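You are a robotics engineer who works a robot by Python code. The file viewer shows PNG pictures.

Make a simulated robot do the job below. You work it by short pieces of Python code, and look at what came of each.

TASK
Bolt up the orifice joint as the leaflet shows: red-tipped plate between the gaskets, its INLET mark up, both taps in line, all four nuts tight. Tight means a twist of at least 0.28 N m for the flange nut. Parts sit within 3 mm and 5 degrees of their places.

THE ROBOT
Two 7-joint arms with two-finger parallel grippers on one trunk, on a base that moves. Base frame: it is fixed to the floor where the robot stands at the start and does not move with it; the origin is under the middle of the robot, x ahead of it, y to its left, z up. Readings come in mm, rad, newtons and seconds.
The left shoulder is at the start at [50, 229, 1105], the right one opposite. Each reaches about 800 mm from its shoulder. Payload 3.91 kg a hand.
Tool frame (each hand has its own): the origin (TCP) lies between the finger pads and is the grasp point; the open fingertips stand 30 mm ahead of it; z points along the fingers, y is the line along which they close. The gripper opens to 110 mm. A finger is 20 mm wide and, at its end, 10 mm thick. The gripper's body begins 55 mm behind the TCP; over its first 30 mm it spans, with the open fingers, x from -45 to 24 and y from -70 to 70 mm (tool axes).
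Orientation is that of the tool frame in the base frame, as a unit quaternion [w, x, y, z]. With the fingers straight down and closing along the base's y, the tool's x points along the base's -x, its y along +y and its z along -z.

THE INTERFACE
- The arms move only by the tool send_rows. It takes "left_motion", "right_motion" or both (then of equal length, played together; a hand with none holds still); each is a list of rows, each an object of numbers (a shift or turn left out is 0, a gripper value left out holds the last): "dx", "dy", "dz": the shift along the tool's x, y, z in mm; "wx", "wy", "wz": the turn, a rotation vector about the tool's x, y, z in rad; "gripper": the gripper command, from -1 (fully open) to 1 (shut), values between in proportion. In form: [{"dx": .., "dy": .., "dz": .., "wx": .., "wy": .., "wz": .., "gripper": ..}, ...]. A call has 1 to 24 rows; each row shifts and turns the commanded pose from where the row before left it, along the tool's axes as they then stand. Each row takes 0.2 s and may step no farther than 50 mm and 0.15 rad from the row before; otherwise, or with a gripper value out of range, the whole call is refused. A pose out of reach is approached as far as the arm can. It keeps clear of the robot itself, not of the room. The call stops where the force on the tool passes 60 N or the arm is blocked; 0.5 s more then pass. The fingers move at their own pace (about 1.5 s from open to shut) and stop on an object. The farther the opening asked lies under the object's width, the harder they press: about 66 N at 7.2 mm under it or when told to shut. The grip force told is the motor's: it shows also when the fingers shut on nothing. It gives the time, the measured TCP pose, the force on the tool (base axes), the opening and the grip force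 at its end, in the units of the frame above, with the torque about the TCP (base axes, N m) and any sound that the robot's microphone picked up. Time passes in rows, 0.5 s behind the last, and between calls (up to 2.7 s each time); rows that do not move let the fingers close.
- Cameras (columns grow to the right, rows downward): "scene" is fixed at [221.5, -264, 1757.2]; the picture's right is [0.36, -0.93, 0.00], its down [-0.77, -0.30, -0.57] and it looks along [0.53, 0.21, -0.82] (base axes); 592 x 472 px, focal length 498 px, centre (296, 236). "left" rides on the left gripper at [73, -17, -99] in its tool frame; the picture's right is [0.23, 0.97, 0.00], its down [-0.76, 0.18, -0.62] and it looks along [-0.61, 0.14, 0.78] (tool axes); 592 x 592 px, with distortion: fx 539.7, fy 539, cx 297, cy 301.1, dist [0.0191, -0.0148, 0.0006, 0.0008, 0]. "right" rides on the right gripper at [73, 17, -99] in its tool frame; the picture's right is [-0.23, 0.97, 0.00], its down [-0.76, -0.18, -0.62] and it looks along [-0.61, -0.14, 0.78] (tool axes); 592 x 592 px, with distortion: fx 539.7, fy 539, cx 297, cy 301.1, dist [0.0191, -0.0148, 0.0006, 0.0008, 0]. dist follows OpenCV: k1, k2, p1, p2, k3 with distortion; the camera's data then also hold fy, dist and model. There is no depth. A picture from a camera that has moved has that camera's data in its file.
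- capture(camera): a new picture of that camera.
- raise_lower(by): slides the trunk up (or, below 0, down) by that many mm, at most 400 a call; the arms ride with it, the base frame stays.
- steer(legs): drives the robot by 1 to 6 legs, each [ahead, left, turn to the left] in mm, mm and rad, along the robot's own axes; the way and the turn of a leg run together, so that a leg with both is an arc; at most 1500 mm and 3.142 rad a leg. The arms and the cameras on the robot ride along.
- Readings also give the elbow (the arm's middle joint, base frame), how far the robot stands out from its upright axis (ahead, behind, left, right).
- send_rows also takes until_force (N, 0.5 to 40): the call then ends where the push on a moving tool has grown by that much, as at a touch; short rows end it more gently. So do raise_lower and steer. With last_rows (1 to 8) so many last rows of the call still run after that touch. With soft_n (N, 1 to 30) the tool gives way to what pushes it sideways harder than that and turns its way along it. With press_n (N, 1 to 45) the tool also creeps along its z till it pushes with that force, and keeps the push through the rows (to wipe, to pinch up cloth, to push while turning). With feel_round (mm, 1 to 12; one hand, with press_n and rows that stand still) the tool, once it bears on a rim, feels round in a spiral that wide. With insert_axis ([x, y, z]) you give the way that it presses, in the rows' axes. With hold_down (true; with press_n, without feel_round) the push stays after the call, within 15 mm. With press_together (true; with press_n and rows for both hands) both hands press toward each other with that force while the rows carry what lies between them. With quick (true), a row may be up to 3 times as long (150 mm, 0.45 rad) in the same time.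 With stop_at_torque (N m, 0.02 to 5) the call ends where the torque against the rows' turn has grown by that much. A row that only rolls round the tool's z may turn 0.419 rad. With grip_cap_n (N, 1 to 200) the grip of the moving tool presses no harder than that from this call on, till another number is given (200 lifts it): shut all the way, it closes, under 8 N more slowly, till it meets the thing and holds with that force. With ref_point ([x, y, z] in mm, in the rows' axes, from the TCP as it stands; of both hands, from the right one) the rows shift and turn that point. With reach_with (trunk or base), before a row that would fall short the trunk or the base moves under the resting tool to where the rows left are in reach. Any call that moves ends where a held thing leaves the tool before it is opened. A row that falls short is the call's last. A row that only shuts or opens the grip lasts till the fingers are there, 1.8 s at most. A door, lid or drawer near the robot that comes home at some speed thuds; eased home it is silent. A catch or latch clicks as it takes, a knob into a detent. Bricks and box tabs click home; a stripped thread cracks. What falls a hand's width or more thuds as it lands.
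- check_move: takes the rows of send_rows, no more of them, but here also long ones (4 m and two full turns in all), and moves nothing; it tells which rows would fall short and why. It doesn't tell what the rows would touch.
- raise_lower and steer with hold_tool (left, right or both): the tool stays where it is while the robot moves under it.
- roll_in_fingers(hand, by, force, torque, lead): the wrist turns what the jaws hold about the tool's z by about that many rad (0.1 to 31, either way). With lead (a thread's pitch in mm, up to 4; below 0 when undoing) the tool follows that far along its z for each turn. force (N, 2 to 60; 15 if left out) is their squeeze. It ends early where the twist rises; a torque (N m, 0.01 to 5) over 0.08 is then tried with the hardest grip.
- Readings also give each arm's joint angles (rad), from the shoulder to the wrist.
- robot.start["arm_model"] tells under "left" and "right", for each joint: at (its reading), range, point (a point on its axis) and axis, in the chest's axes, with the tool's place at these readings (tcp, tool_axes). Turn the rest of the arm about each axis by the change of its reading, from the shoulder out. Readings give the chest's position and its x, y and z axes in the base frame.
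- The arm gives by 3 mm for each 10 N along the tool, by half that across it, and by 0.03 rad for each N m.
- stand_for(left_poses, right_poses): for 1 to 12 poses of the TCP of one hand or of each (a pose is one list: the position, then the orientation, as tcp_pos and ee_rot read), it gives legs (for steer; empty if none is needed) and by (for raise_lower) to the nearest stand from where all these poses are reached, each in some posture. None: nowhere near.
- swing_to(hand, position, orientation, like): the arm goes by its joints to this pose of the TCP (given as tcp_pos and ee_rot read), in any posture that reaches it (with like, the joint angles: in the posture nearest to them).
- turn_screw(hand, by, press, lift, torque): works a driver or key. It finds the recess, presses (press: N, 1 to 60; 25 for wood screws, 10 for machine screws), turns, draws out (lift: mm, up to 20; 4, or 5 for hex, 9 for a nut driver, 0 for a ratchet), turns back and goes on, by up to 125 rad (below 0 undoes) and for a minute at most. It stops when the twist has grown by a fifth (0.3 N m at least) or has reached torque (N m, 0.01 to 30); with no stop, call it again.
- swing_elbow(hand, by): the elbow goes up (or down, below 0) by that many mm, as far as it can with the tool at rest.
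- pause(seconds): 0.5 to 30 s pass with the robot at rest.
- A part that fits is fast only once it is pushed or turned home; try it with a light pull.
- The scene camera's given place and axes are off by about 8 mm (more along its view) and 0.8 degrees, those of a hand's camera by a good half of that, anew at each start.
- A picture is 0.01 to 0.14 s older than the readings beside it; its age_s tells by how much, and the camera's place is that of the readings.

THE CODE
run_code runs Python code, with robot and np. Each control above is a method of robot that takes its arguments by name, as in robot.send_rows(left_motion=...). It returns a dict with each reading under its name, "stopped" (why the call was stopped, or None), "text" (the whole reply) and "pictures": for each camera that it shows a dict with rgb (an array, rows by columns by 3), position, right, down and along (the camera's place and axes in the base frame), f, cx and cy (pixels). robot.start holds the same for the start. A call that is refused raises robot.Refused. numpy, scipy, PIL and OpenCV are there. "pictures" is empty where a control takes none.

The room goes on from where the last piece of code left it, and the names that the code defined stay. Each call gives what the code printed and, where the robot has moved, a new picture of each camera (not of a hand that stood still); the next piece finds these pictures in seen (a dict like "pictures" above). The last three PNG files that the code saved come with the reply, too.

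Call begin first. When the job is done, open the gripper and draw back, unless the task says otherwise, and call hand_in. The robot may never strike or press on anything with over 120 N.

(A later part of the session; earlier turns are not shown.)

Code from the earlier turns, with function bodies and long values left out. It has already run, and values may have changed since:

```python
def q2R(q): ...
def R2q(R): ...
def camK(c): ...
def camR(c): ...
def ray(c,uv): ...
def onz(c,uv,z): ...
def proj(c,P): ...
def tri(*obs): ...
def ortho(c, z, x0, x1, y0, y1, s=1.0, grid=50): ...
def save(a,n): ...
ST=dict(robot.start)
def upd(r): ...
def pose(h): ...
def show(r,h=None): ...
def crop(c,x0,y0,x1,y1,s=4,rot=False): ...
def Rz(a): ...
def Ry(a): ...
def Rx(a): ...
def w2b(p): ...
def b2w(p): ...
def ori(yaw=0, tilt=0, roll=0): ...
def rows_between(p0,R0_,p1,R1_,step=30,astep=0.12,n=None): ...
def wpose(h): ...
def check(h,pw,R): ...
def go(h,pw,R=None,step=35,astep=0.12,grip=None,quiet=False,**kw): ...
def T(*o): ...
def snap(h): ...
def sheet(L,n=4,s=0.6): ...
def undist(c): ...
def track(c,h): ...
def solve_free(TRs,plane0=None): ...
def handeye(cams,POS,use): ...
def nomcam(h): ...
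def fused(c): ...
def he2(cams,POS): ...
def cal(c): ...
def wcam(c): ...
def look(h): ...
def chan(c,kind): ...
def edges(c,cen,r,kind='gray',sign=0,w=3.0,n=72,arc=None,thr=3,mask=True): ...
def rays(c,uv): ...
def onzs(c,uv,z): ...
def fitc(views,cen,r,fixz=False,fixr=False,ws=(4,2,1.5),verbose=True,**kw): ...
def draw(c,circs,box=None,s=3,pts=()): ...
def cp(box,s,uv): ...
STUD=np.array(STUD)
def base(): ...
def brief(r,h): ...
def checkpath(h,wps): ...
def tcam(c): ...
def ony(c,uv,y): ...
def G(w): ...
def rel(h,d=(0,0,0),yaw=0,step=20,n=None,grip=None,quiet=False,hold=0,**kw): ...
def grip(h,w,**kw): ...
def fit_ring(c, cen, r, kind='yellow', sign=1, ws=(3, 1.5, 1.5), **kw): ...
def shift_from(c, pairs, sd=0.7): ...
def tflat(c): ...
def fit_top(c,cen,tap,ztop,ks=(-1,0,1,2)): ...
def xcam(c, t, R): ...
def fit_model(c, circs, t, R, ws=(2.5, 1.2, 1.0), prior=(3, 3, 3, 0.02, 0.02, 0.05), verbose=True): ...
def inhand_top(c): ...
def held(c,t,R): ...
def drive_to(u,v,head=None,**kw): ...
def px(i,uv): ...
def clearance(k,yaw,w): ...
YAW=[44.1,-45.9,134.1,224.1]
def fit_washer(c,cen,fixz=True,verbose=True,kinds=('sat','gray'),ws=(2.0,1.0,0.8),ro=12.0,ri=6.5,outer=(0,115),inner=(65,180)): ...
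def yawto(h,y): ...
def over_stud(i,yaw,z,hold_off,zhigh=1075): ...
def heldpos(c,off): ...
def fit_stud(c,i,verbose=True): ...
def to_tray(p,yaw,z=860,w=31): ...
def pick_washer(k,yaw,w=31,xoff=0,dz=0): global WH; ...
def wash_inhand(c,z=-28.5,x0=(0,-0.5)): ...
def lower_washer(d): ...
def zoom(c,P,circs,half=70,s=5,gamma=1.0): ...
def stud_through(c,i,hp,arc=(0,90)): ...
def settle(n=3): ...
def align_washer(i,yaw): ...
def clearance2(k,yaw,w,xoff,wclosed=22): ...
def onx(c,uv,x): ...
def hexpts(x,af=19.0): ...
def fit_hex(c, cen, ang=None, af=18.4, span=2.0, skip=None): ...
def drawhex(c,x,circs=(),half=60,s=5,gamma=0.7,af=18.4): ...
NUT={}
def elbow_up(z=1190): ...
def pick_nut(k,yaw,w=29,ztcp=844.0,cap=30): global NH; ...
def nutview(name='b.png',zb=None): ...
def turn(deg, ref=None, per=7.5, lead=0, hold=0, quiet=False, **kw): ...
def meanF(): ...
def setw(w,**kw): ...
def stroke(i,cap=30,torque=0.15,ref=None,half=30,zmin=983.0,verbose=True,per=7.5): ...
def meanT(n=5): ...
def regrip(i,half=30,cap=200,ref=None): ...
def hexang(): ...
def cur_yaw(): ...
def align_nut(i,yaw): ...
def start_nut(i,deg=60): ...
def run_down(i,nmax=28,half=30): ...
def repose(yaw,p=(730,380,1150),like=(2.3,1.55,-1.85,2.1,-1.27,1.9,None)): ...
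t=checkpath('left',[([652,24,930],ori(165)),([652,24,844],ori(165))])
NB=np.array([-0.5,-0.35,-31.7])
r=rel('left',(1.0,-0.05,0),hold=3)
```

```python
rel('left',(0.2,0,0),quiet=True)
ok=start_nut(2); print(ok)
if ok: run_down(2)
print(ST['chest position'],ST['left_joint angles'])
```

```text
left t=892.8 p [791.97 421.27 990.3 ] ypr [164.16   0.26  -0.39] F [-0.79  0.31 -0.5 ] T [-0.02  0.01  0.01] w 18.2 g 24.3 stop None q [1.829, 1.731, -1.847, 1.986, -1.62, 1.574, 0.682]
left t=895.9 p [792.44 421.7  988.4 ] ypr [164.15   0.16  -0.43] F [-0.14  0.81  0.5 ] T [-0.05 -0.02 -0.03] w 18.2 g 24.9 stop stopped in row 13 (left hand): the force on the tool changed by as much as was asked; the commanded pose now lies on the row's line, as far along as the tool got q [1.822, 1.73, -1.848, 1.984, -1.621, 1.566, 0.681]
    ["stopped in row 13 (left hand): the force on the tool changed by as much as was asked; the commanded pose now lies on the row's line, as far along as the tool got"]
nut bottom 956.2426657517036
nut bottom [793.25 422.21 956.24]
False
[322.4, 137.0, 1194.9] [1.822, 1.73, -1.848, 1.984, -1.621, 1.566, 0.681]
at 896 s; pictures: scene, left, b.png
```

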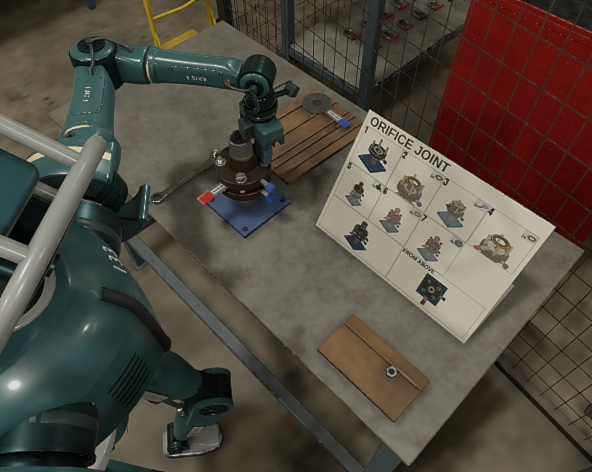

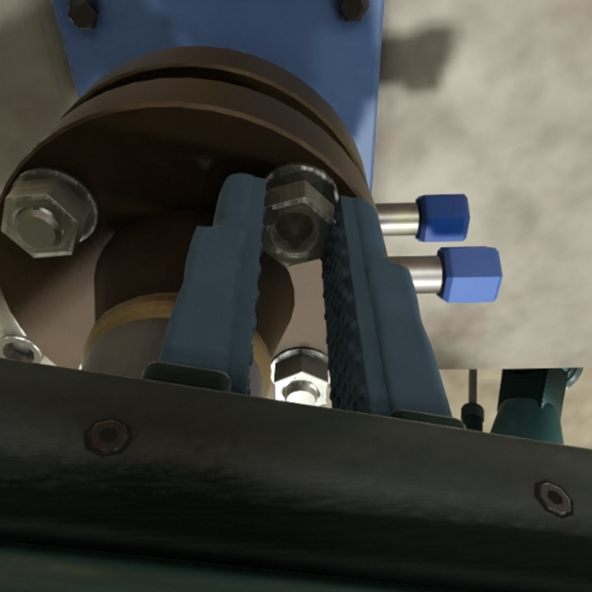

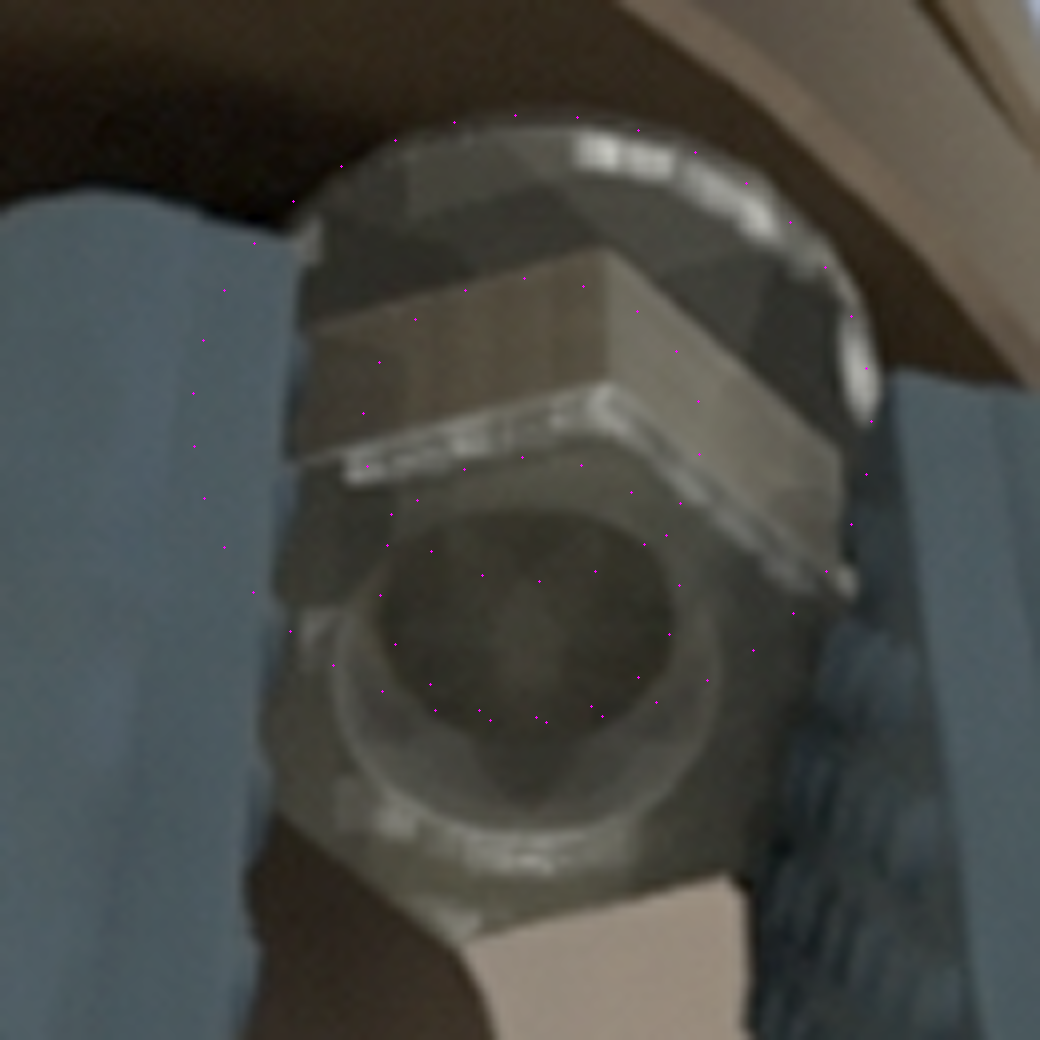

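```python
def first_stroke(i,deg=60):
    r=turn(deg,ref=NB,press_n=4,stop_at_torque=0.2,hold=2)
    if r['stopped']: nutview(); return False
    n=0
    for k in range(4):
        rel('left',(0,0,0.8),hold=1,quiet=True); n+=1; F=meanF(); print(F)
        if F[2]<-2: break
    caught=F[2]<-2
    rel('left',(0,0,-0.8 if caught else -0.8*(n-1)),hold=1,quiet=True); nutview()
    return caught
NB=np.array([0.15,-0.35,-32.8])
ok=first_stroke(2); print(ok)
if ok: run_down(2)
print(ST['chest position'],ST['left_joint angles'])
```

```text
left t=898.2 p [792.26 421.62 988.1 ] ypr [104.29   0.28  -0.38] F [ 0.4  -0.15  4.  ] T [0.02 0.03 0.  ] w 18.2 g 24.4 stop None q [1.737, 1.728, -1.775, 1.986, -1.618, 1.548, -0.363]
[0.48 0.43 2.73]
[ 0.51 -0.07  0.01]
[ 0.08 -0.31 -2.75]
nut bottom [793.32 422.11 954.92]
True
left t=904.8 p [791.79 422.18 983.8 ] ypr [104.29   0.28  -0.38] F [ 0.4  -0.92  0.  ] T [ 0.   -0.03  0.01] w 25.0 g 0.1 stop None q [1.726, 1.731, -1.777, 1.988, -1.621, 1.536, -0.363]
2 w 18.1 F0 [ 0.12  0.71 -0.5 ] turned 60.2 p [791.62 422.32 983.4 ] F [-0.42 -0.29 -0.3 ] Tz 0.03 w 18.1 []
3 w 18.4 F0 [-0.36 -0.92 -0.2 ] turned 60.3 p [791.18 421.58 983.2 ] F [2.32 1.68 0.3 ] Tz 0.01 w 18.4 []
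4 w 18.4 F0 [ 0.94  0.09 -0.1 ] turned 60.1 p [791.3  421.31 983.4 ] F [0.63 0.06 0.4 ] Tz 0.04 w 18.2 []
5 w 18.3 F0 [-0.31  0.96  0.  ] turned 60.1 p [791.3  421.31 983.2 ] F [ 0.59 -0.83 -0.3 ] Tz -0.01 w 18.3 []
6 w 18.2 F0 [-0.41 -0.07  0.4 ] turned 59.9 p [791.9  421.68 982.6 ] F [ 0.15  0.4  -0.2 ] Tz -0.02 w 18.2 []
7 w 18.3 F0 [0.34 0.48 0.6 ] turned 60.3 p [793.11 421.67 982.4 ] F [ 0.45 -0.02 -0.3 ] Tz 0.02 w 18.2 []
8 w 18.3 F0 [ 0.37  1.15 -0.2 ] turned 59.7 p [792.42 422.24 983.2 ] F [ 1.96  2.5  -0.8 ] Tz 0.02 w 18.2 []
9 w 18.1 F0 [-0.37 -0.16 -0.6 ] turned 60.1 p [789.83 421.42 983.1 ] F [ 1.98  1.96 -0.7 ] Tz 0.06 w 18.1 []
10 w 18.2 F0 [-0.3   0.19 -0.5 ] turned 60.1 p [792.42 422.24 983.2 ] F [ 0.   0.  -0.7] Tz 0.05 w 18.2 []
11 w 18.4 F0 [0.23 0.97 0.1 ] turned 60.2 p [792.5  422.05 983.1 ] F [-0.09 -0.04  0.3 ] Tz 0.04 w 18.1 []
12 w 18.1 F0 [ 0.89  0.72 -0.4 ] turned 60.1 p [792.38 422.33 983.2 ] F [2.31 1.45 0.1 ] Tz 0.01 w 18.1 []
13 w 18.1 F0 [2.24 1.86 0.1 ] turned 60.0 p [791.95 422.57 983.  ] F [ 2.3   2.22 -0.8 ] Tz -0.01 w 18.1 []
14 w 18.3 F0 [2.23 1.64 0.5 ] turned 59.7 p [793.14 422.34 983.1 ] F [1.8  2.87 0.8 ] Tz 0.03 w 18.3 []
15 w 18.2 F0 [-0.36 -0.92  0.1 ] turned 60.1 p [792.17 420.82 983.  ] F [1.6  1.58 0.5 ] Tz 0.04 w 18.2 []
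16 w 18.2 F0 [2.7  2.06 0.1 ] turned 60.4 p [792.59 420.13 982.9 ] F [ 2.83 -1.7   0.5 ] Tz 0.01 w 18.2 []
17 w 18.3 F0 [-0.28  0.64  0.3 ] turned 60.3 p [794.04 422.29 983.5 ] F [-0.03  0.31  0.7 ] Tz 0.01 w 18.3 []
18 w 18.2 F0 [ 0.25 -0.33 -0.2 ] turned 59.5 p [794.09 422.43 983.3 ] F [ 0.1   0.26 -2.4 ] Tz 0.00 w 18.2 []
19 w 18.4 F0 [2.48 2.3  0.2 ] turned 59.9 p [792.14 421.89 982.4 ] F [ 1.55  2.43 -0.7 ] Tz -0.01 w 18.4 []
20 w 18.0 F0 [1.79 1.88 1.1 ] turned 60.4 p [791.79 420.21 982.8 ] F [ 1.9  -0.58  0.8 ] Tz 0.04 w 17.9 []
21 w 18.1 F0 [ 0.04 -0.09  0.  ] turned 60.3 p [792.25 422.38 983.5 ] F [ 1.63  2.25 -0.2 ] Tz 0.04 w 18.1 []
recentre [-1.28  0.08 -0.1 ]
22 w 18.3 F0 [ 1.64  1.49 -0.6 ] turned 59.7 p [791.97 423.02 983.7 ] F [2.73 3.72 0.1 ] Tz 0.04 w 18.3 []
23 left t=1017.3 p [790.54 422.28 981.  ] ypr [114.1    0.32  -0.33] F [ 0.17 -0.14  0.8 ] T [-0.    0.01 -0.05] w 18.3 g 24.6 stop stopped in row 8 (left hand): the torque grew by the amount asked; the commanded pose is now the measured one q [0.848, 1.773, -0.955, 1.99, -1.494, 1.435, -0.195]
    ['stopped in row 8 (left hand): the torque grew by the amount asked; the commanded pose is now the measured one']
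w 18.3 F0 [2.51 1.98 0.  ] turned 49.3 p [790.54 422.28 981.  ] F [ 0.17 -0.14  0.8 ] Tz -0.05 w 18.3 []
stopped in row 8 (left hand): the torque grew by the amount asked; the commanded pose is now the measured one 114.1028274466488 [ 602.13  654.97 1208.7 ]
nut bottom [791.85 423.32 948.44]
[322.0, 137.2, 1174.0] [0.848, 1.773, -0.955, 1.99, -1.494, 1.435, -0.195]
at 1017 s; pictures: scene, left, b.png
```

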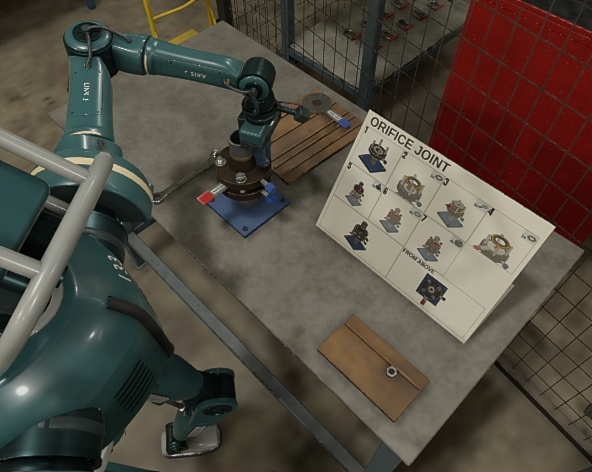

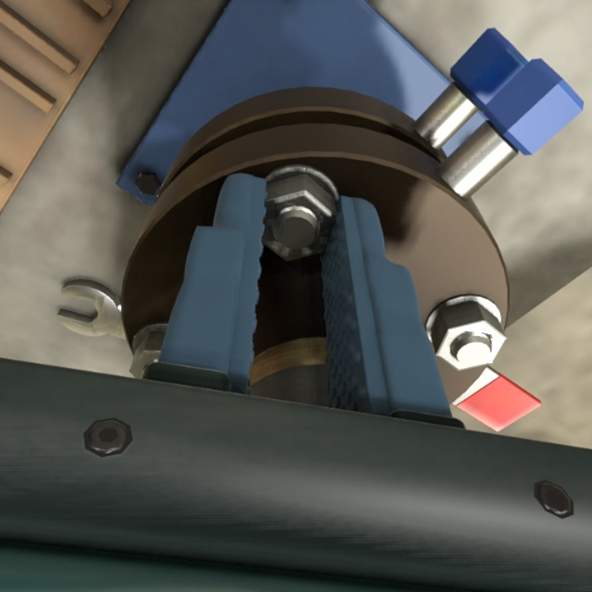

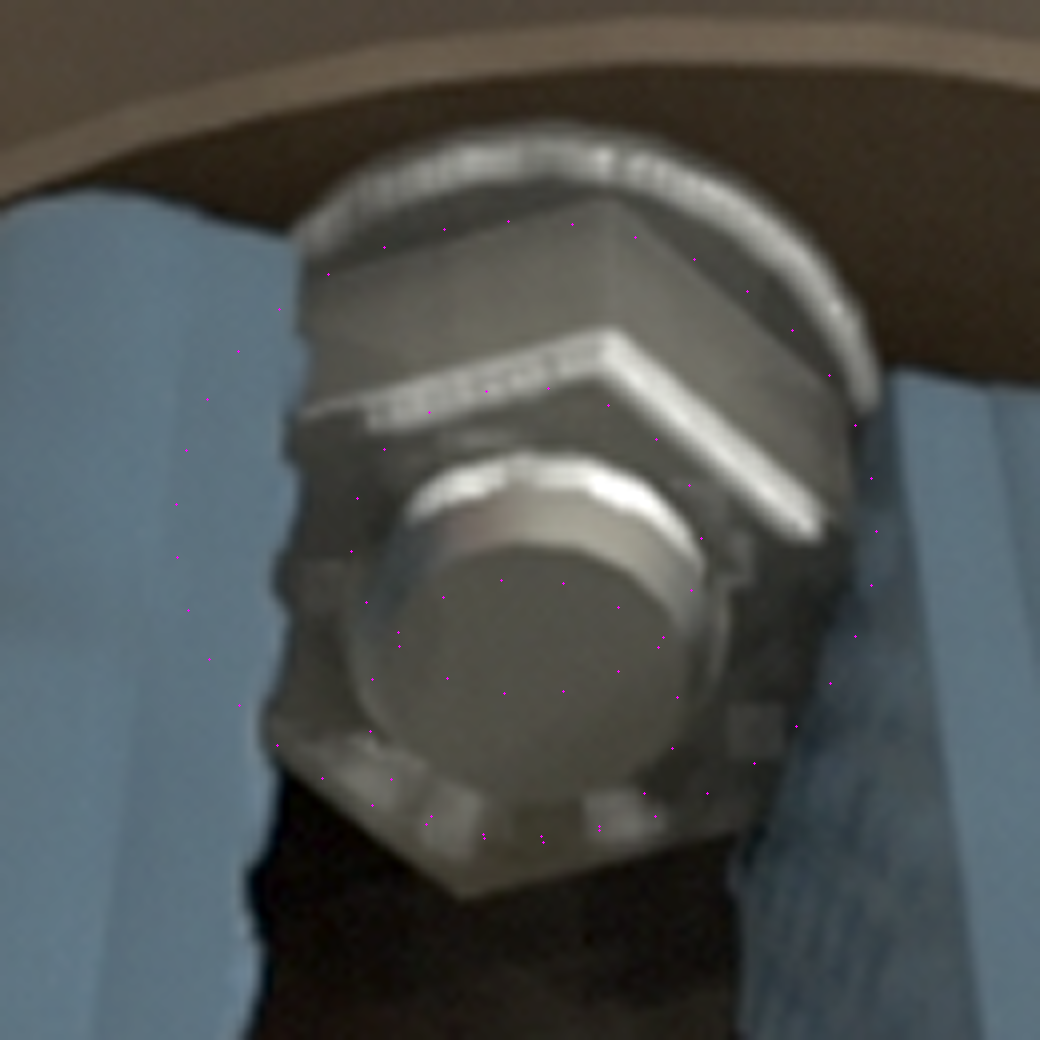

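```python
setw(26); r=rel('left',(0,0,35),step=6)
r=go('left',[792,422,1110],ori(cur_yaw()))
r=go('left',[720,320,1110],ori(130))
r=upd(robot.swing_to(hand='left',position=[float(x) for x in w2b([690,230,1100])],orientation=[float(x) for x in R2q(ori(150))],like=[2.1,1.05,-1.9,2.1,-1.3,1.6,1.1])); brief(r,'left'); print(r['chest position'],b2w(r['left_elbow']))
t=checkpath('left',[([664,-61,930],ori(161.7)),([664,-61,844],ori(161.7))]); print(t)
if 'every' in t and ST['left_joint angles'][0]>1.5:
    go('left',[660,100,1000],ori(161.7),quiet=True)
    to_tray(NUT['n3'],161.7,868,29); settle()
    c=look('left'); x=fit_hex(c,NUT['n3'][:3],NUT['n3'][3]); print(x,c['tcp'],b2w(ST['left_elbow']))
    save(ortho(c,820,630,700,-100,-20,10,10),'a.png')
```

```text
left t=1019.6 p [ 792.17  420.82 1017.4 ] ypr [114.1    0.32  -0.33] F [0.14 0.17 0.  ] T [-0.03  0.02  0.02] w 26.2 g 0.1 stop None q [0.86, 1.782, -0.876, 1.988, -1.454, 1.515, -0.197]
left t=1020.6 p [ 790.71  423.89 1110.  ] ypr [114.1   -0.08   0.08] F [ 0.2   0.53 -0.1 ] T [-0.01  0.01 -0.01] w 26.2 g 0.0 stop None q [0.937, 1.737, -0.648, 1.922, -1.37, 1.813, -0.195]
left t=1021.9 p [ 721.19  320.26 1111.4 ] ypr [129.88  -0.14  -0.39] F [ 0.45 -0.78 -0.2 ] T [ 0.02 -0.01  0.01] w 26.2 g 0.0 stop None q [1.004, 1.381, -0.571, 2.169, -1.408, 1.995, 0.592]
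left t=1024.5 p [ 690.02  230.8  1099.8 ] ypr [149.93   0.05  -0.1 ] F [-0.65  0.48 -0.2 ] T [ 0.01  0.02 -0.01] w 26.2 g 0.1 stop None q [2.061, 1.157, -1.808, 2.145, -1.292, 1.648, 1.148]
[323.2, 137.9, 1197.8] [ 701.02  531.24 1260.1 ]
every row is in reach
left t=1029.9 p [663.08 -62.24 865.9 ] ypr [161.69  -0.04   0.11] F [-0.82 -0.36 -0.4 ] T [ 0.01 -0.03 -0.01] w 29.0 g 0.0 stop None q [1.468, 0.134, -1.915, 1.117, -1.504, 1.204, 1.367]
[664.53 -62.02 822.6   11.94] [664.03 -62.03 866.13] [ 676.87  220.2  1164.4 ]
at 1031 s; pictures: scene, left, a.png
```

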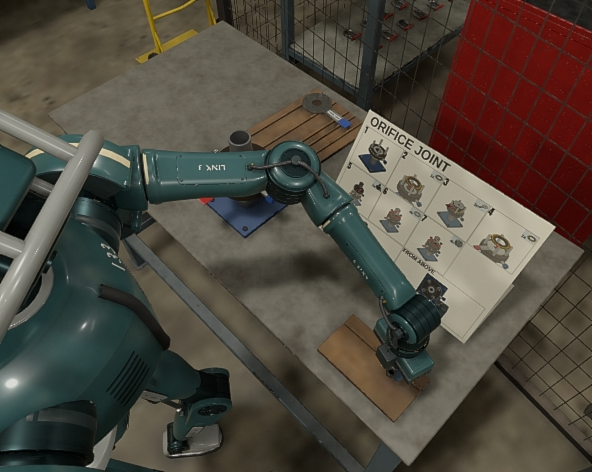

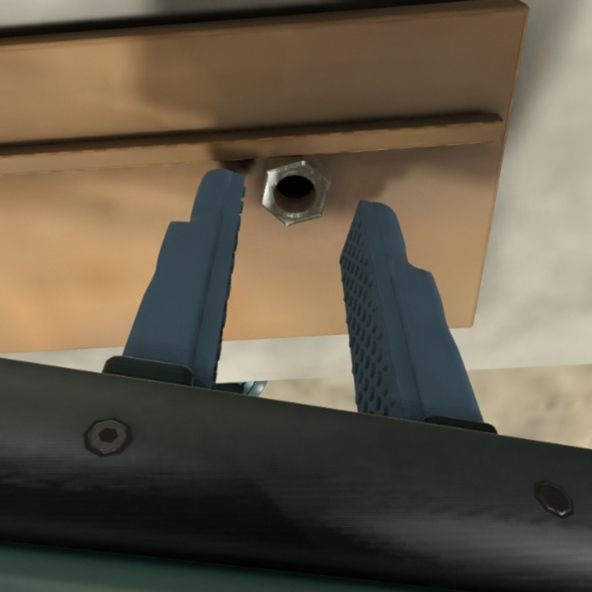

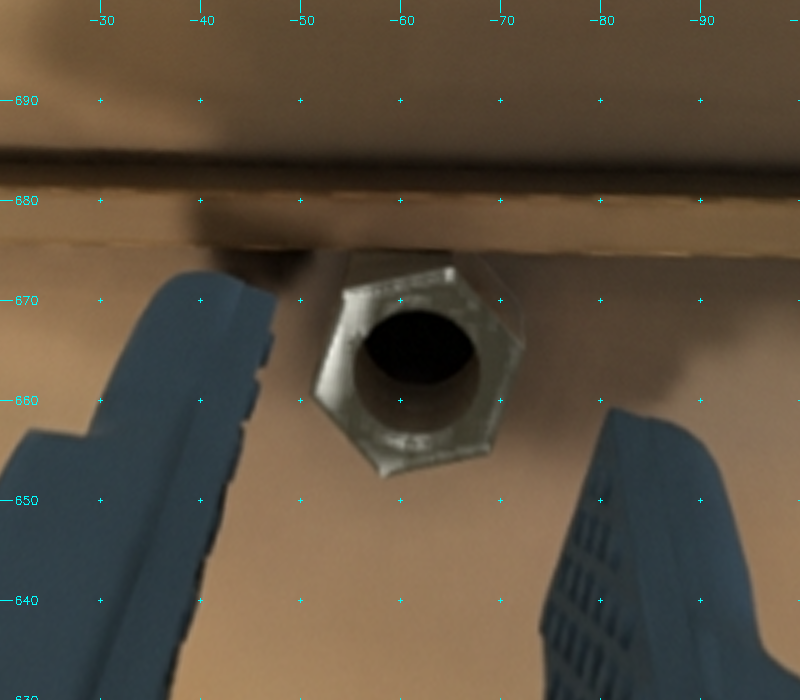

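```python
o=Rz(np.radians(161.7))@np.array([0,-0.35,0]); d=x[:3]-o-c['tcp']
r=rel('left',(d[0],d[1],851.5-c['tcp'][2]),step=3,hold=1,until_force=2.5)
r=rel('left',(0,0,-5),step=0.4,until_force=2.0); c=look('left'); print(c['tcp'])
if r['stopped'] and abs(c['tcp'][2]-848.8)<1.5:
    rel('left',(0,0,0.4),hold=1,quiet=True)
    grip('left',0,grip_cap_n=20)
    r=rel('left',(-25,0,0.2),step=2,until_force=5)
    grip('left',29); r=rel('left',(0,0,15),step=5,hold=2)
    c=look('left'); x=fit_hex(c,np.r_[c['tcp'][:2],822.6]); print(x); save(drawhex(c,x),'a.png'); NUT['n3']=x
```

```text
left t=1032.1 p [665.42 -63.83 851.5 ] ypr [161.69  -0.04   0.11] F [ 0.2  -0.46  0.  ] T [ 0.02 -0.    0.03] w 29.0 g 0.1 stop None q [1.44, 0.12, -1.92, 1.08, -1.513, 1.187, 1.349]
left t=1034.9 p [664.54 -62.58 848.7 ] ypr [161.69  -0.     0.  ] F [-0.65  0.48  0.2 ] T [-0.02  0.01  0.01] w 29.3 g 0.0 stop stopped in row 11 (left hand): the force on the tool changed by as much as was asked; the commanded pose now lies on the row's line, as far along as the tool got q [1.433, 0.117, -1.923, 1.073, -1.517, 1.182, 1.349]
    ["stopped in row 11 (left hand): the force on the tool changed by as much as was asked; the commanded pose now lies on the row's line, as far along as the tool got"]
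[664.88 -62.33 848.44]
left t=1036.8 p [664.68 -62.4  848.9 ] ypr [161.83  -0.04   0.11] F [ 0.36 -0.06  1.2 ] T [-0.04  0.01  0.02] w 18.2 g 16.6 stop None q [1.433, 0.119, -1.923, 1.075, -1.517, 1.182, 1.349]
left t=1039.7 p [639.69 -62.49 849.1 ] ypr [161.69  -0.04   0.11] F [-0.41 -0.07  1.  ] T [-0.   -0.02 -0.02] w 18.2 g 16.3 stop None q [1.44, 0.108, -1.93, 1.145, -1.536, 1.176, 1.431]
left t=1040.3 p [639.64 -62.62 849.1 ] ypr [161.69  -0.04   0.11] F [-0.29 -0.34 -0.1 ] T [ 0.02 -0.    0.  ] w 29.4 g 0.1 stop None q [1.44, 0.108, -1.93, 1.145, -1.536, 1.176, 1.431]
left t=1041.4 p [639.54 -61.9  865.4 ] ypr [161.83  -0.04   0.11] F [-0.19  0.68  0.1 ] T [-0.01  0.03  0.02] w 29.4 g 0.0 stop None q [1.468, 0.122, -1.92, 1.178, -1.527, 1.196, 1.447]
[639.2  -61.57 822.6   12.25]
at 1041 s; pictures: scene, left, a.png
```

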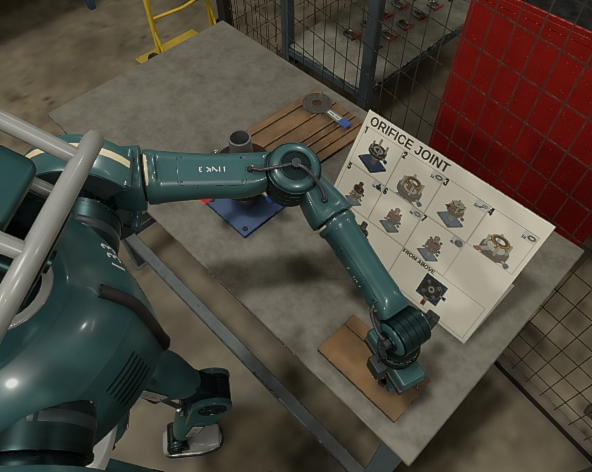

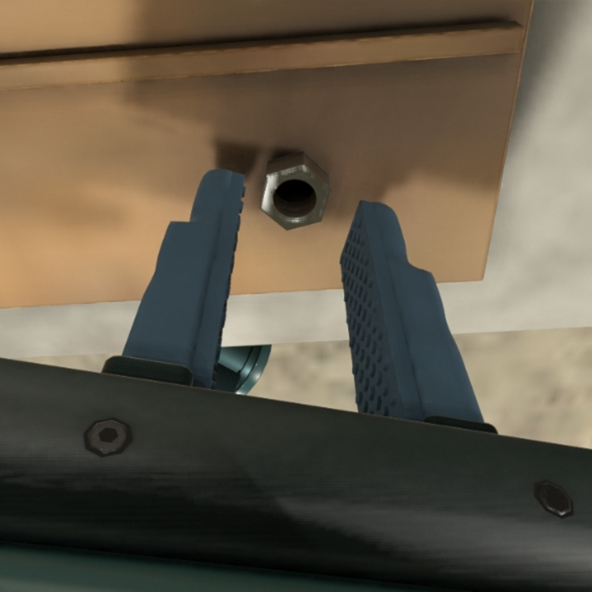

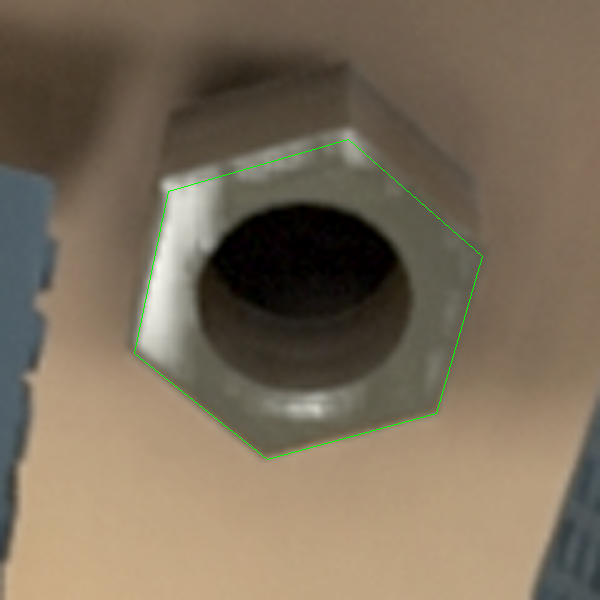

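```python
rel('left',(0,0,40),quiet=True); go('left',[639,-61,925],ori(100),quiet=True)
c=pick_nut('n3',42.25)
if 17.5<ST['left_width']<19:
    go('left',[640,-30,960],ori(42),quiet=True); go('left',[690,230,1085],ori(20))
    drive_to(245,480); print(wpose('left'),ST['left_joint angles'],ST['left_width'])
    s=STUD[1]; print(checkpath('left',[([s[0],s[1],1075],ori(-15.9)),([s[0],s[1],983],ori(-15.9)),([s[0],s[1],983],ori(-80))]))
```

```text
left t=1048.1 p [638.5  -63.01 925.7 ] ypr [42.31 -0.08  0.24] F [ 0.16 -0.37 -0.1 ] T [0.   0.02 0.02] w 29.4 g 0.1 stop None q [1.541, 0.171, -1.81, 1.265, -1.518, 1.328, -0.614]
off [ -1.04  -2.52 -40.68] dyaw 0.48276597208396765
left t=1052.7 p [637.83 -62.98 843.9 ] ypr [42.42 -0.28 -0.3 ] F [-0.16  0.37  0.8 ] T [-0.01 -0.01 -0.05] w 29.4 g 0.0 stop None q [1.396, 0.115, -1.885, 1.14, -1.595, 1.192, -0.646]
left t=1053.8 p [637.83 -62.98 843.6 ] ypr [42.42 -0.28 -0.3 ] F [ 0.25 -0.33 -0.4 ] T [ 0.01 -0.01  0.02] w 18.2 g 25.1 stop None q [1.396, 0.113, -1.887, 1.14, -1.595, 1.19, -0.646]
left t=1055.7 p [638.24 -61.92 869.7 ] ypr [42.42 -0.28 -0.3 ] F [-0.41  0.69  0.7 ] T [ 0.02  0.04 -0.03] w 18.2 g 25.5 stop None q [1.44, 0.134, -1.866, 1.187, -1.578, 1.229, -0.63]
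NH [ -0.11  -0.24 -21.27  28.75]
left t=1059.8 p [ 692.4   228.35 1085.9 ] ypr [19.88 -0.23 -0.01] F [ 0.59 -0.83  0.1 ] T [0.01 0.   0.01] w 18.2 g 24.7 stop None q [1.911, 1.176, -1.698, 2.155, -1.356, 1.653, -1.115]
(array([246.58, 481.05]), np.float64(-39.99245410013146)) None []
(array([ 697.74,  455.59, 1086.  ]), array([19.88, -0.23, -0.12])) [1.911, 1.178, -1.698, 2.157, -1.358, 1.651, -1.117] 18.2
every row is in reach
at 1062 s; pictures: scene, right, left, a.png
```

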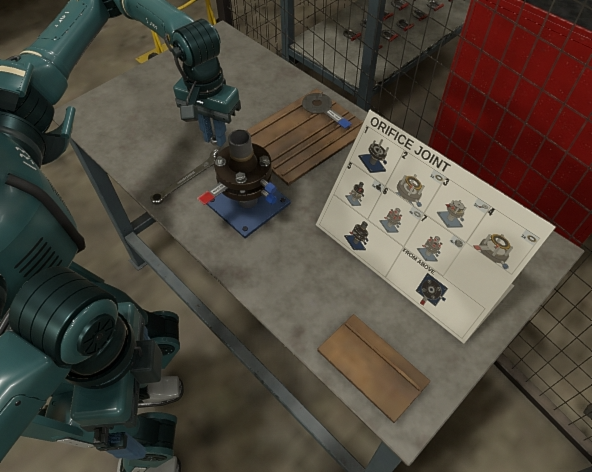

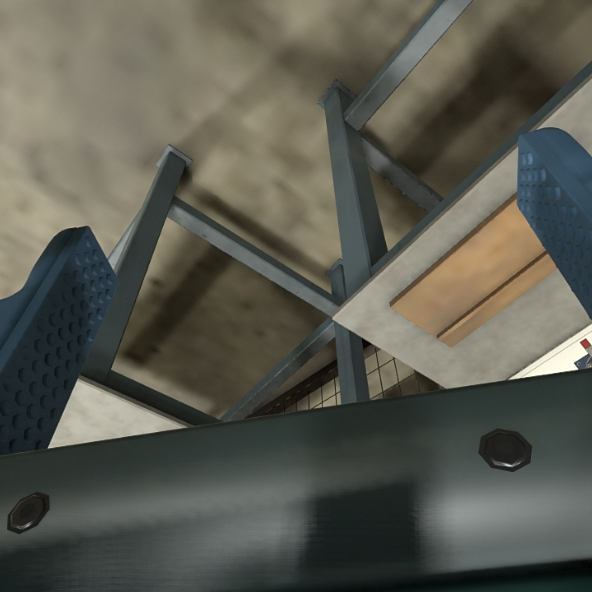

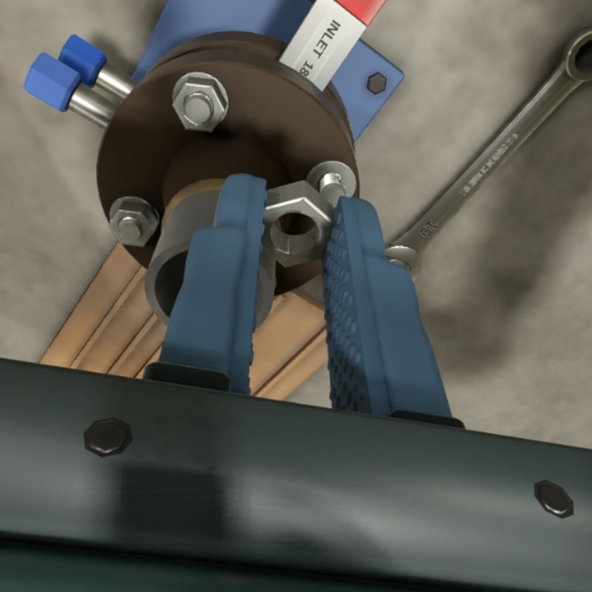

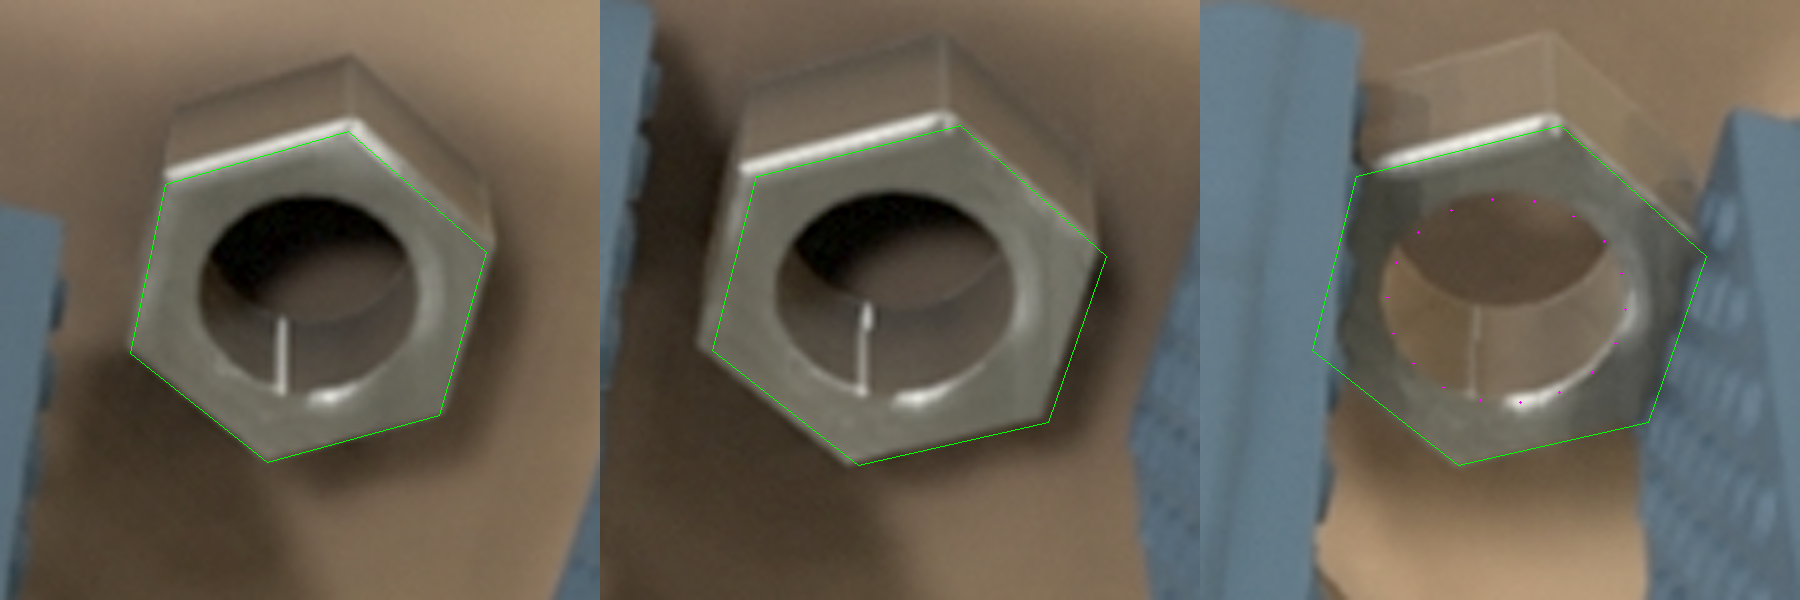

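```python
NB=np.array([-0.1,-0.35,-32.3]); NH[:2]=NB[:2]
c=align_nut(1,YAW[1]+30)
```

```text
left t=1065.1 p [ 723.11  493.98 1032.6 ] ypr [-15.85  -0.     0.  ] F [-0.21  1.22  0.  ] T [-0.02 -0.02  0.02] w 18.2 g 25.3 stop None q [1.756, 1.332, -1.709, 2.176, -1.511, 1.581, -1.876]
hex in hand [ -0.38  -0.51 -21.27  30.74]
d [ 0.47 -0.45]
avg [724.12 493.4  963.04] [-0.47 -0.59]
left t=1071.7 p [723.01 491.97 996.4 ] ypr [-15.85  -0.     0.  ] F [-0.83  0.4   0.1 ] T [-0.02  0.    0.  ] w 18.2 g 25.3 stop None q [1.644, 1.326, -1.735, 2.171, -1.607, 1.485, -1.873]
nut bottom [723.02 492.01 964.72]
at 1072 s; pictures: scene, left, b.png
```

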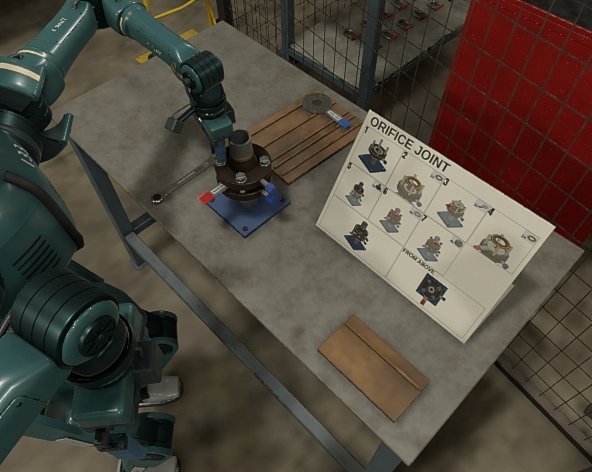

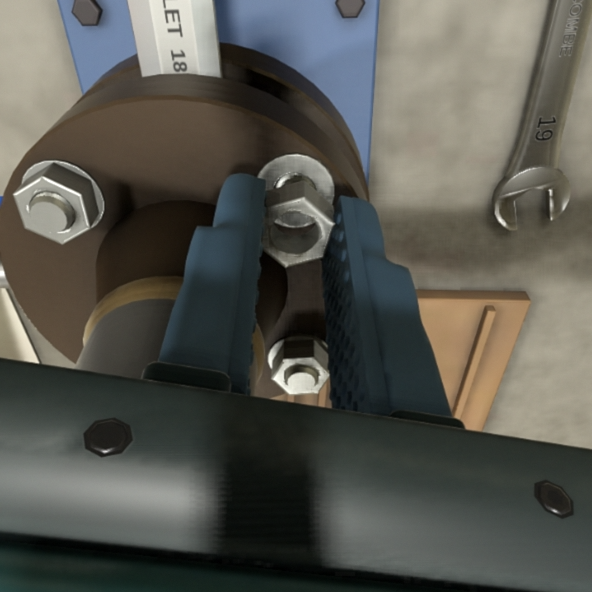

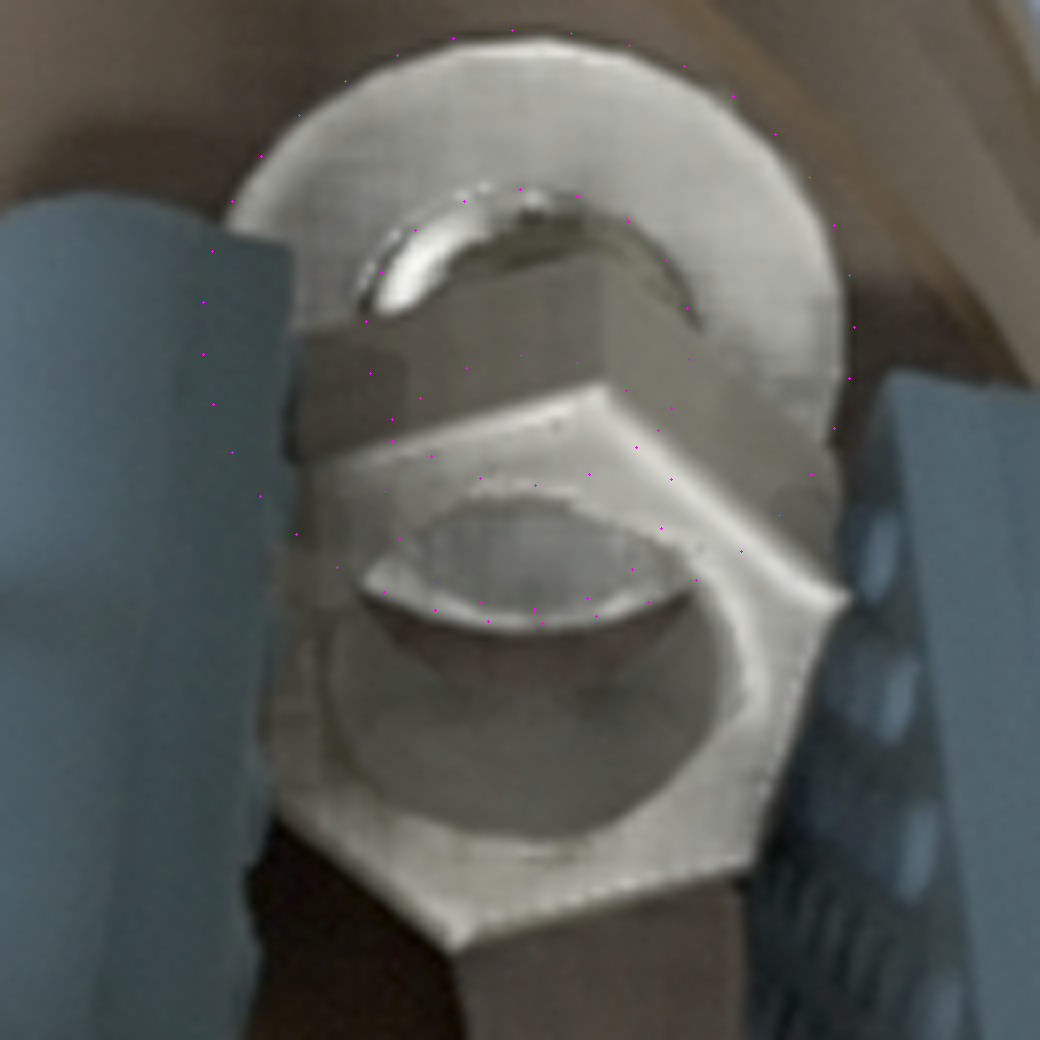

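```python
r=rel('left',(0,0,-7),step=0.35,until_force=3)
if not r['stopped']: r=rel('left',(0,0,-6),step=0.3,until_force=3)
c=look('left'); z=heldpos(c,NB)[2]; print('nut bottom',z); nutview('a.png')
if r['stopped'] and z<956.8:
    ok=first_stroke(1); print(ok)
    if ok: run_down(1)
print(ST['chest position'],ST['left_joint angles'])
```

```text
left t=1075.9 p [722.73 491.63 988.3 ] ypr [-15.85  -0.11  -0.04] F [ 0.64  0.28 -1.3 ] T [-0.02  0.05  0.01] w 18.2 g 25.3 stop None q [1.627, 1.325, -1.744, 2.169, -1.627, 1.466, -1.873]
left t=1077.3 p [722.73 491.63 988.3 ] ypr [-15.85  -0.     0.  ] F [-0.07  0.41  0.3 ] T [-0.02  0.06 -0.03] w 18.2 g 25.1 stop stopped in row 4 (left hand): the force on the tool changed by as much as was asked; the commanded pose now lies on the row's line, as far along as the tool got q [1.625, 1.325, -1.744, 2.169, -1.627, 1.466, -1.873]
    ["stopped in row 4 (left hand): the force on the tool changed by as much as was asked; the commanded pose now lies on the row's line, as far along as the tool got"]
nut bottom 955.3272901710014
nut bottom [722.88 492.23 955.33]
left t=1079.5 p [723.01 491.97 988.  ] ypr [-75.79  -0.1    0.24] F [1.18 3.03 5.2 ] T [0.02 0.04 0.02] w 18.2 g 25.1 stop None q [1.585, 1.325, -1.7, 2.169, -1.637, 1.477, -2.92]
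[1.51 2.01 0.01]
[0.22 3.97 0.13]
[-0.16  3.74 -2.25]
nut bottom [723.04 492.92 955.54]
True
left t=1086.8 p [722.73 491.63 984.2 ] ypr [-75.88  -0.34   0.13] F [-0.34 -0.48 -0.6 ] T [0.02 0.02 0.03] w 25.3 g 0.1 stop None q [1.573, 1.319, -1.703, 2.169, -1.648, 1.466, -2.915]
2 w 18.2 F0 [ 0.59  0.15 -0.5 ] turned 60.1 p [723.31 492.54 982.  ] F [1.76 2.2  0.4 ] Tz 0.02 w 18.2 []
3 w 18.2 F0 [-1.37  2.13  0.3 ] turned 60.0 p [723.66 493.24 983.2 ] F [-1.01  5.02  1.2 ] Tz 0.04 w 18.2 []
4 w 18.4 F0 [0.34 0.48 0.6 ] turned 60.2 p [723.22 493.48 982.1 ] F [ 1.67  2.16 -0.3 ] Tz 0.02 w 18.4 []
5 w 18.3 F0 [0.56 0.47 0.1 ] turned 60.2 p [723.95 495.55 982.5 ] F [-0.86  3.44  0.  ] Tz 0.04 w 18.0 []
6 w 18.3 F0 [1.73 2.51 0.7 ] turned 59.9 p [723.51 492.08 982.5 ] F [0.57 1.67 0.3 ] Tz 0.06 w 18.3 []
7 w 18.3 F0 [1.52 0.02 0.1 ] turned 60.2 p [722.5  493.39 981.7 ] F [1.21 3.7  1.  ] Tz 0.02 w 18.3 []
8 w 18.2 F0 [0.74 0.55 0.9 ] turned 60.1 p [722.91 492.69 982.5 ] F [-0.17  4.84  0.4 ] Tz 0.01 w 18.2 []
9 w 18.4 F0 [0.  0.  0.1] turned 59.9 p [722.53 493.07 982.9 ] F [2.04 2.32 0.5 ] Tz 0.05 w 18.4 []
10 w 18.1 F0 [1.54 2.21 0.9 ] turned 60.4 p [723.22 492.5  982.6 ] F [2.66 2.15 0.2 ] Tz 0.02 w 18.1 []
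11 w 18.1 F0 [ 1.09  2.23 -0.3 ] turned 60.0 p [723.06 492.87 982.5 ] F [1.   3.94 1.4 ] Tz 0.02 w 18.1 []
recentre [ 1.17 -0.11  0.56]
12 w 18.2 F0 [0.29 0.34 0.  ] turned 60.4 p [723.12 492.24 983.2 ] F [-0.95  0.67  0.6 ] Tz -0.02 w 18.2 []
13 w 18.1 F0 [ 0.45 -0.02  0.  ] turned 60.4 p [724.25 492.63 982.7 ] F [-1.45  2.31 -0.3 ] Tz 0.00 w 18.1 []
14 w 18.3 F0 [ 0.36 -0.06  0.  ] turned 59.9 p [723.56 492.98 982.3 ] F [-0.41  0.69  0.2 ] Tz 0.01 w 18.3 []
15 w 18.4 F0 [0.14 0.17 1.  ] turned 60.3 p [724.79 493.41 982.6 ] F [-0.57 -0.69 -0.2 ] Tz 0.04 w 18.4 []
16 w 18.2 F0 [-1.05  2.38  0.  ] turned 60.2 p [724.81 493.86 982.7 ] F [-0.85  1.92  0.4 ] Tz 0.01 w 18.1 []
17 w 18.3 F0 [1.96 2.5  0.7 ] turned 59.7 p [724.06 492.32 982.4 ] F [0.61 0.6  0.  ] Tz 0.01 w 18.3 []
18 w 18.4 F0 [0.09 1.03 0.5 ] turned 60.1 p [724.1  492.23 982.2 ] F [-1.64 -0.5  -0.5 ] Tz 0.03 w 18.3 []
19 w 18.3 F0 [-1.81  1.39 -0.7 ] turned 60.2 p [722.66 493.02 982.7 ] F [-1.45  2.31  0.2 ] Tz 0.04 w 18.2 []
20 w 18.0 F0 [-0.41 -0.07 -1.  ] turned 60.4 p [724.6  492.34 983.  ] F [-0.17  0.14 -0.2 ] Tz 0.00 w 18.0 []
21 w 18.3 F0 [-0.17  0.14 -0.3 ] turned 60.3 p [724.56 492.43 983.3 ] F [-1.51  1.19 -0.3 ] Tz -0.01 w 18.3 []
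22 w 18.4 F0 [ 1.12 -0.05  0.  ] turned 59.9 p [723.02 492.2  983.8 ] F [-0.16 -0.62 -0.1 ] Tz 0.05 w 18.4 []
23 left t=1197.3 p [723.34 492.23 983.7 ] ypr [-56.08  -0.18  -0.15] F [-0.16  0.37  0.4 ] T [ 0.03 -0.02  0.  ] w 18.2 g 24.6 stop stopped in row 6 (left hand): the torque grew by the amount asked; the commanded pose is now the measured one q [1.028, 1.295, -1.19, 2.145, -1.766, 1.527, -2.595]
    ['stopped in row 6 (left hand): the torque grew by the amount asked; the commanded pose is now the measured one']
w 18.2 F0 [-0.56  0.52 -0.6 ] turned 40.2 p [723.34 492.23 983.7 ] F [-0.16  0.37  0.4 ] Tz 0.00 w 18.2 []
stopped in row 6 (left hand): the torque grew by the amount asked; the commanded pose is now the measured one -56.08298598667041 [ 691.63  787.18 1192.6 ]
nut bottom [723.52 492.52 950.39]
[419.6, 340.5, 1236.0] [1.028, 1.295, -1.19, 2.145, -1.766, 1.527, -2.595]
at 1197 s; pictures: scene, left, a.png, b.png
```

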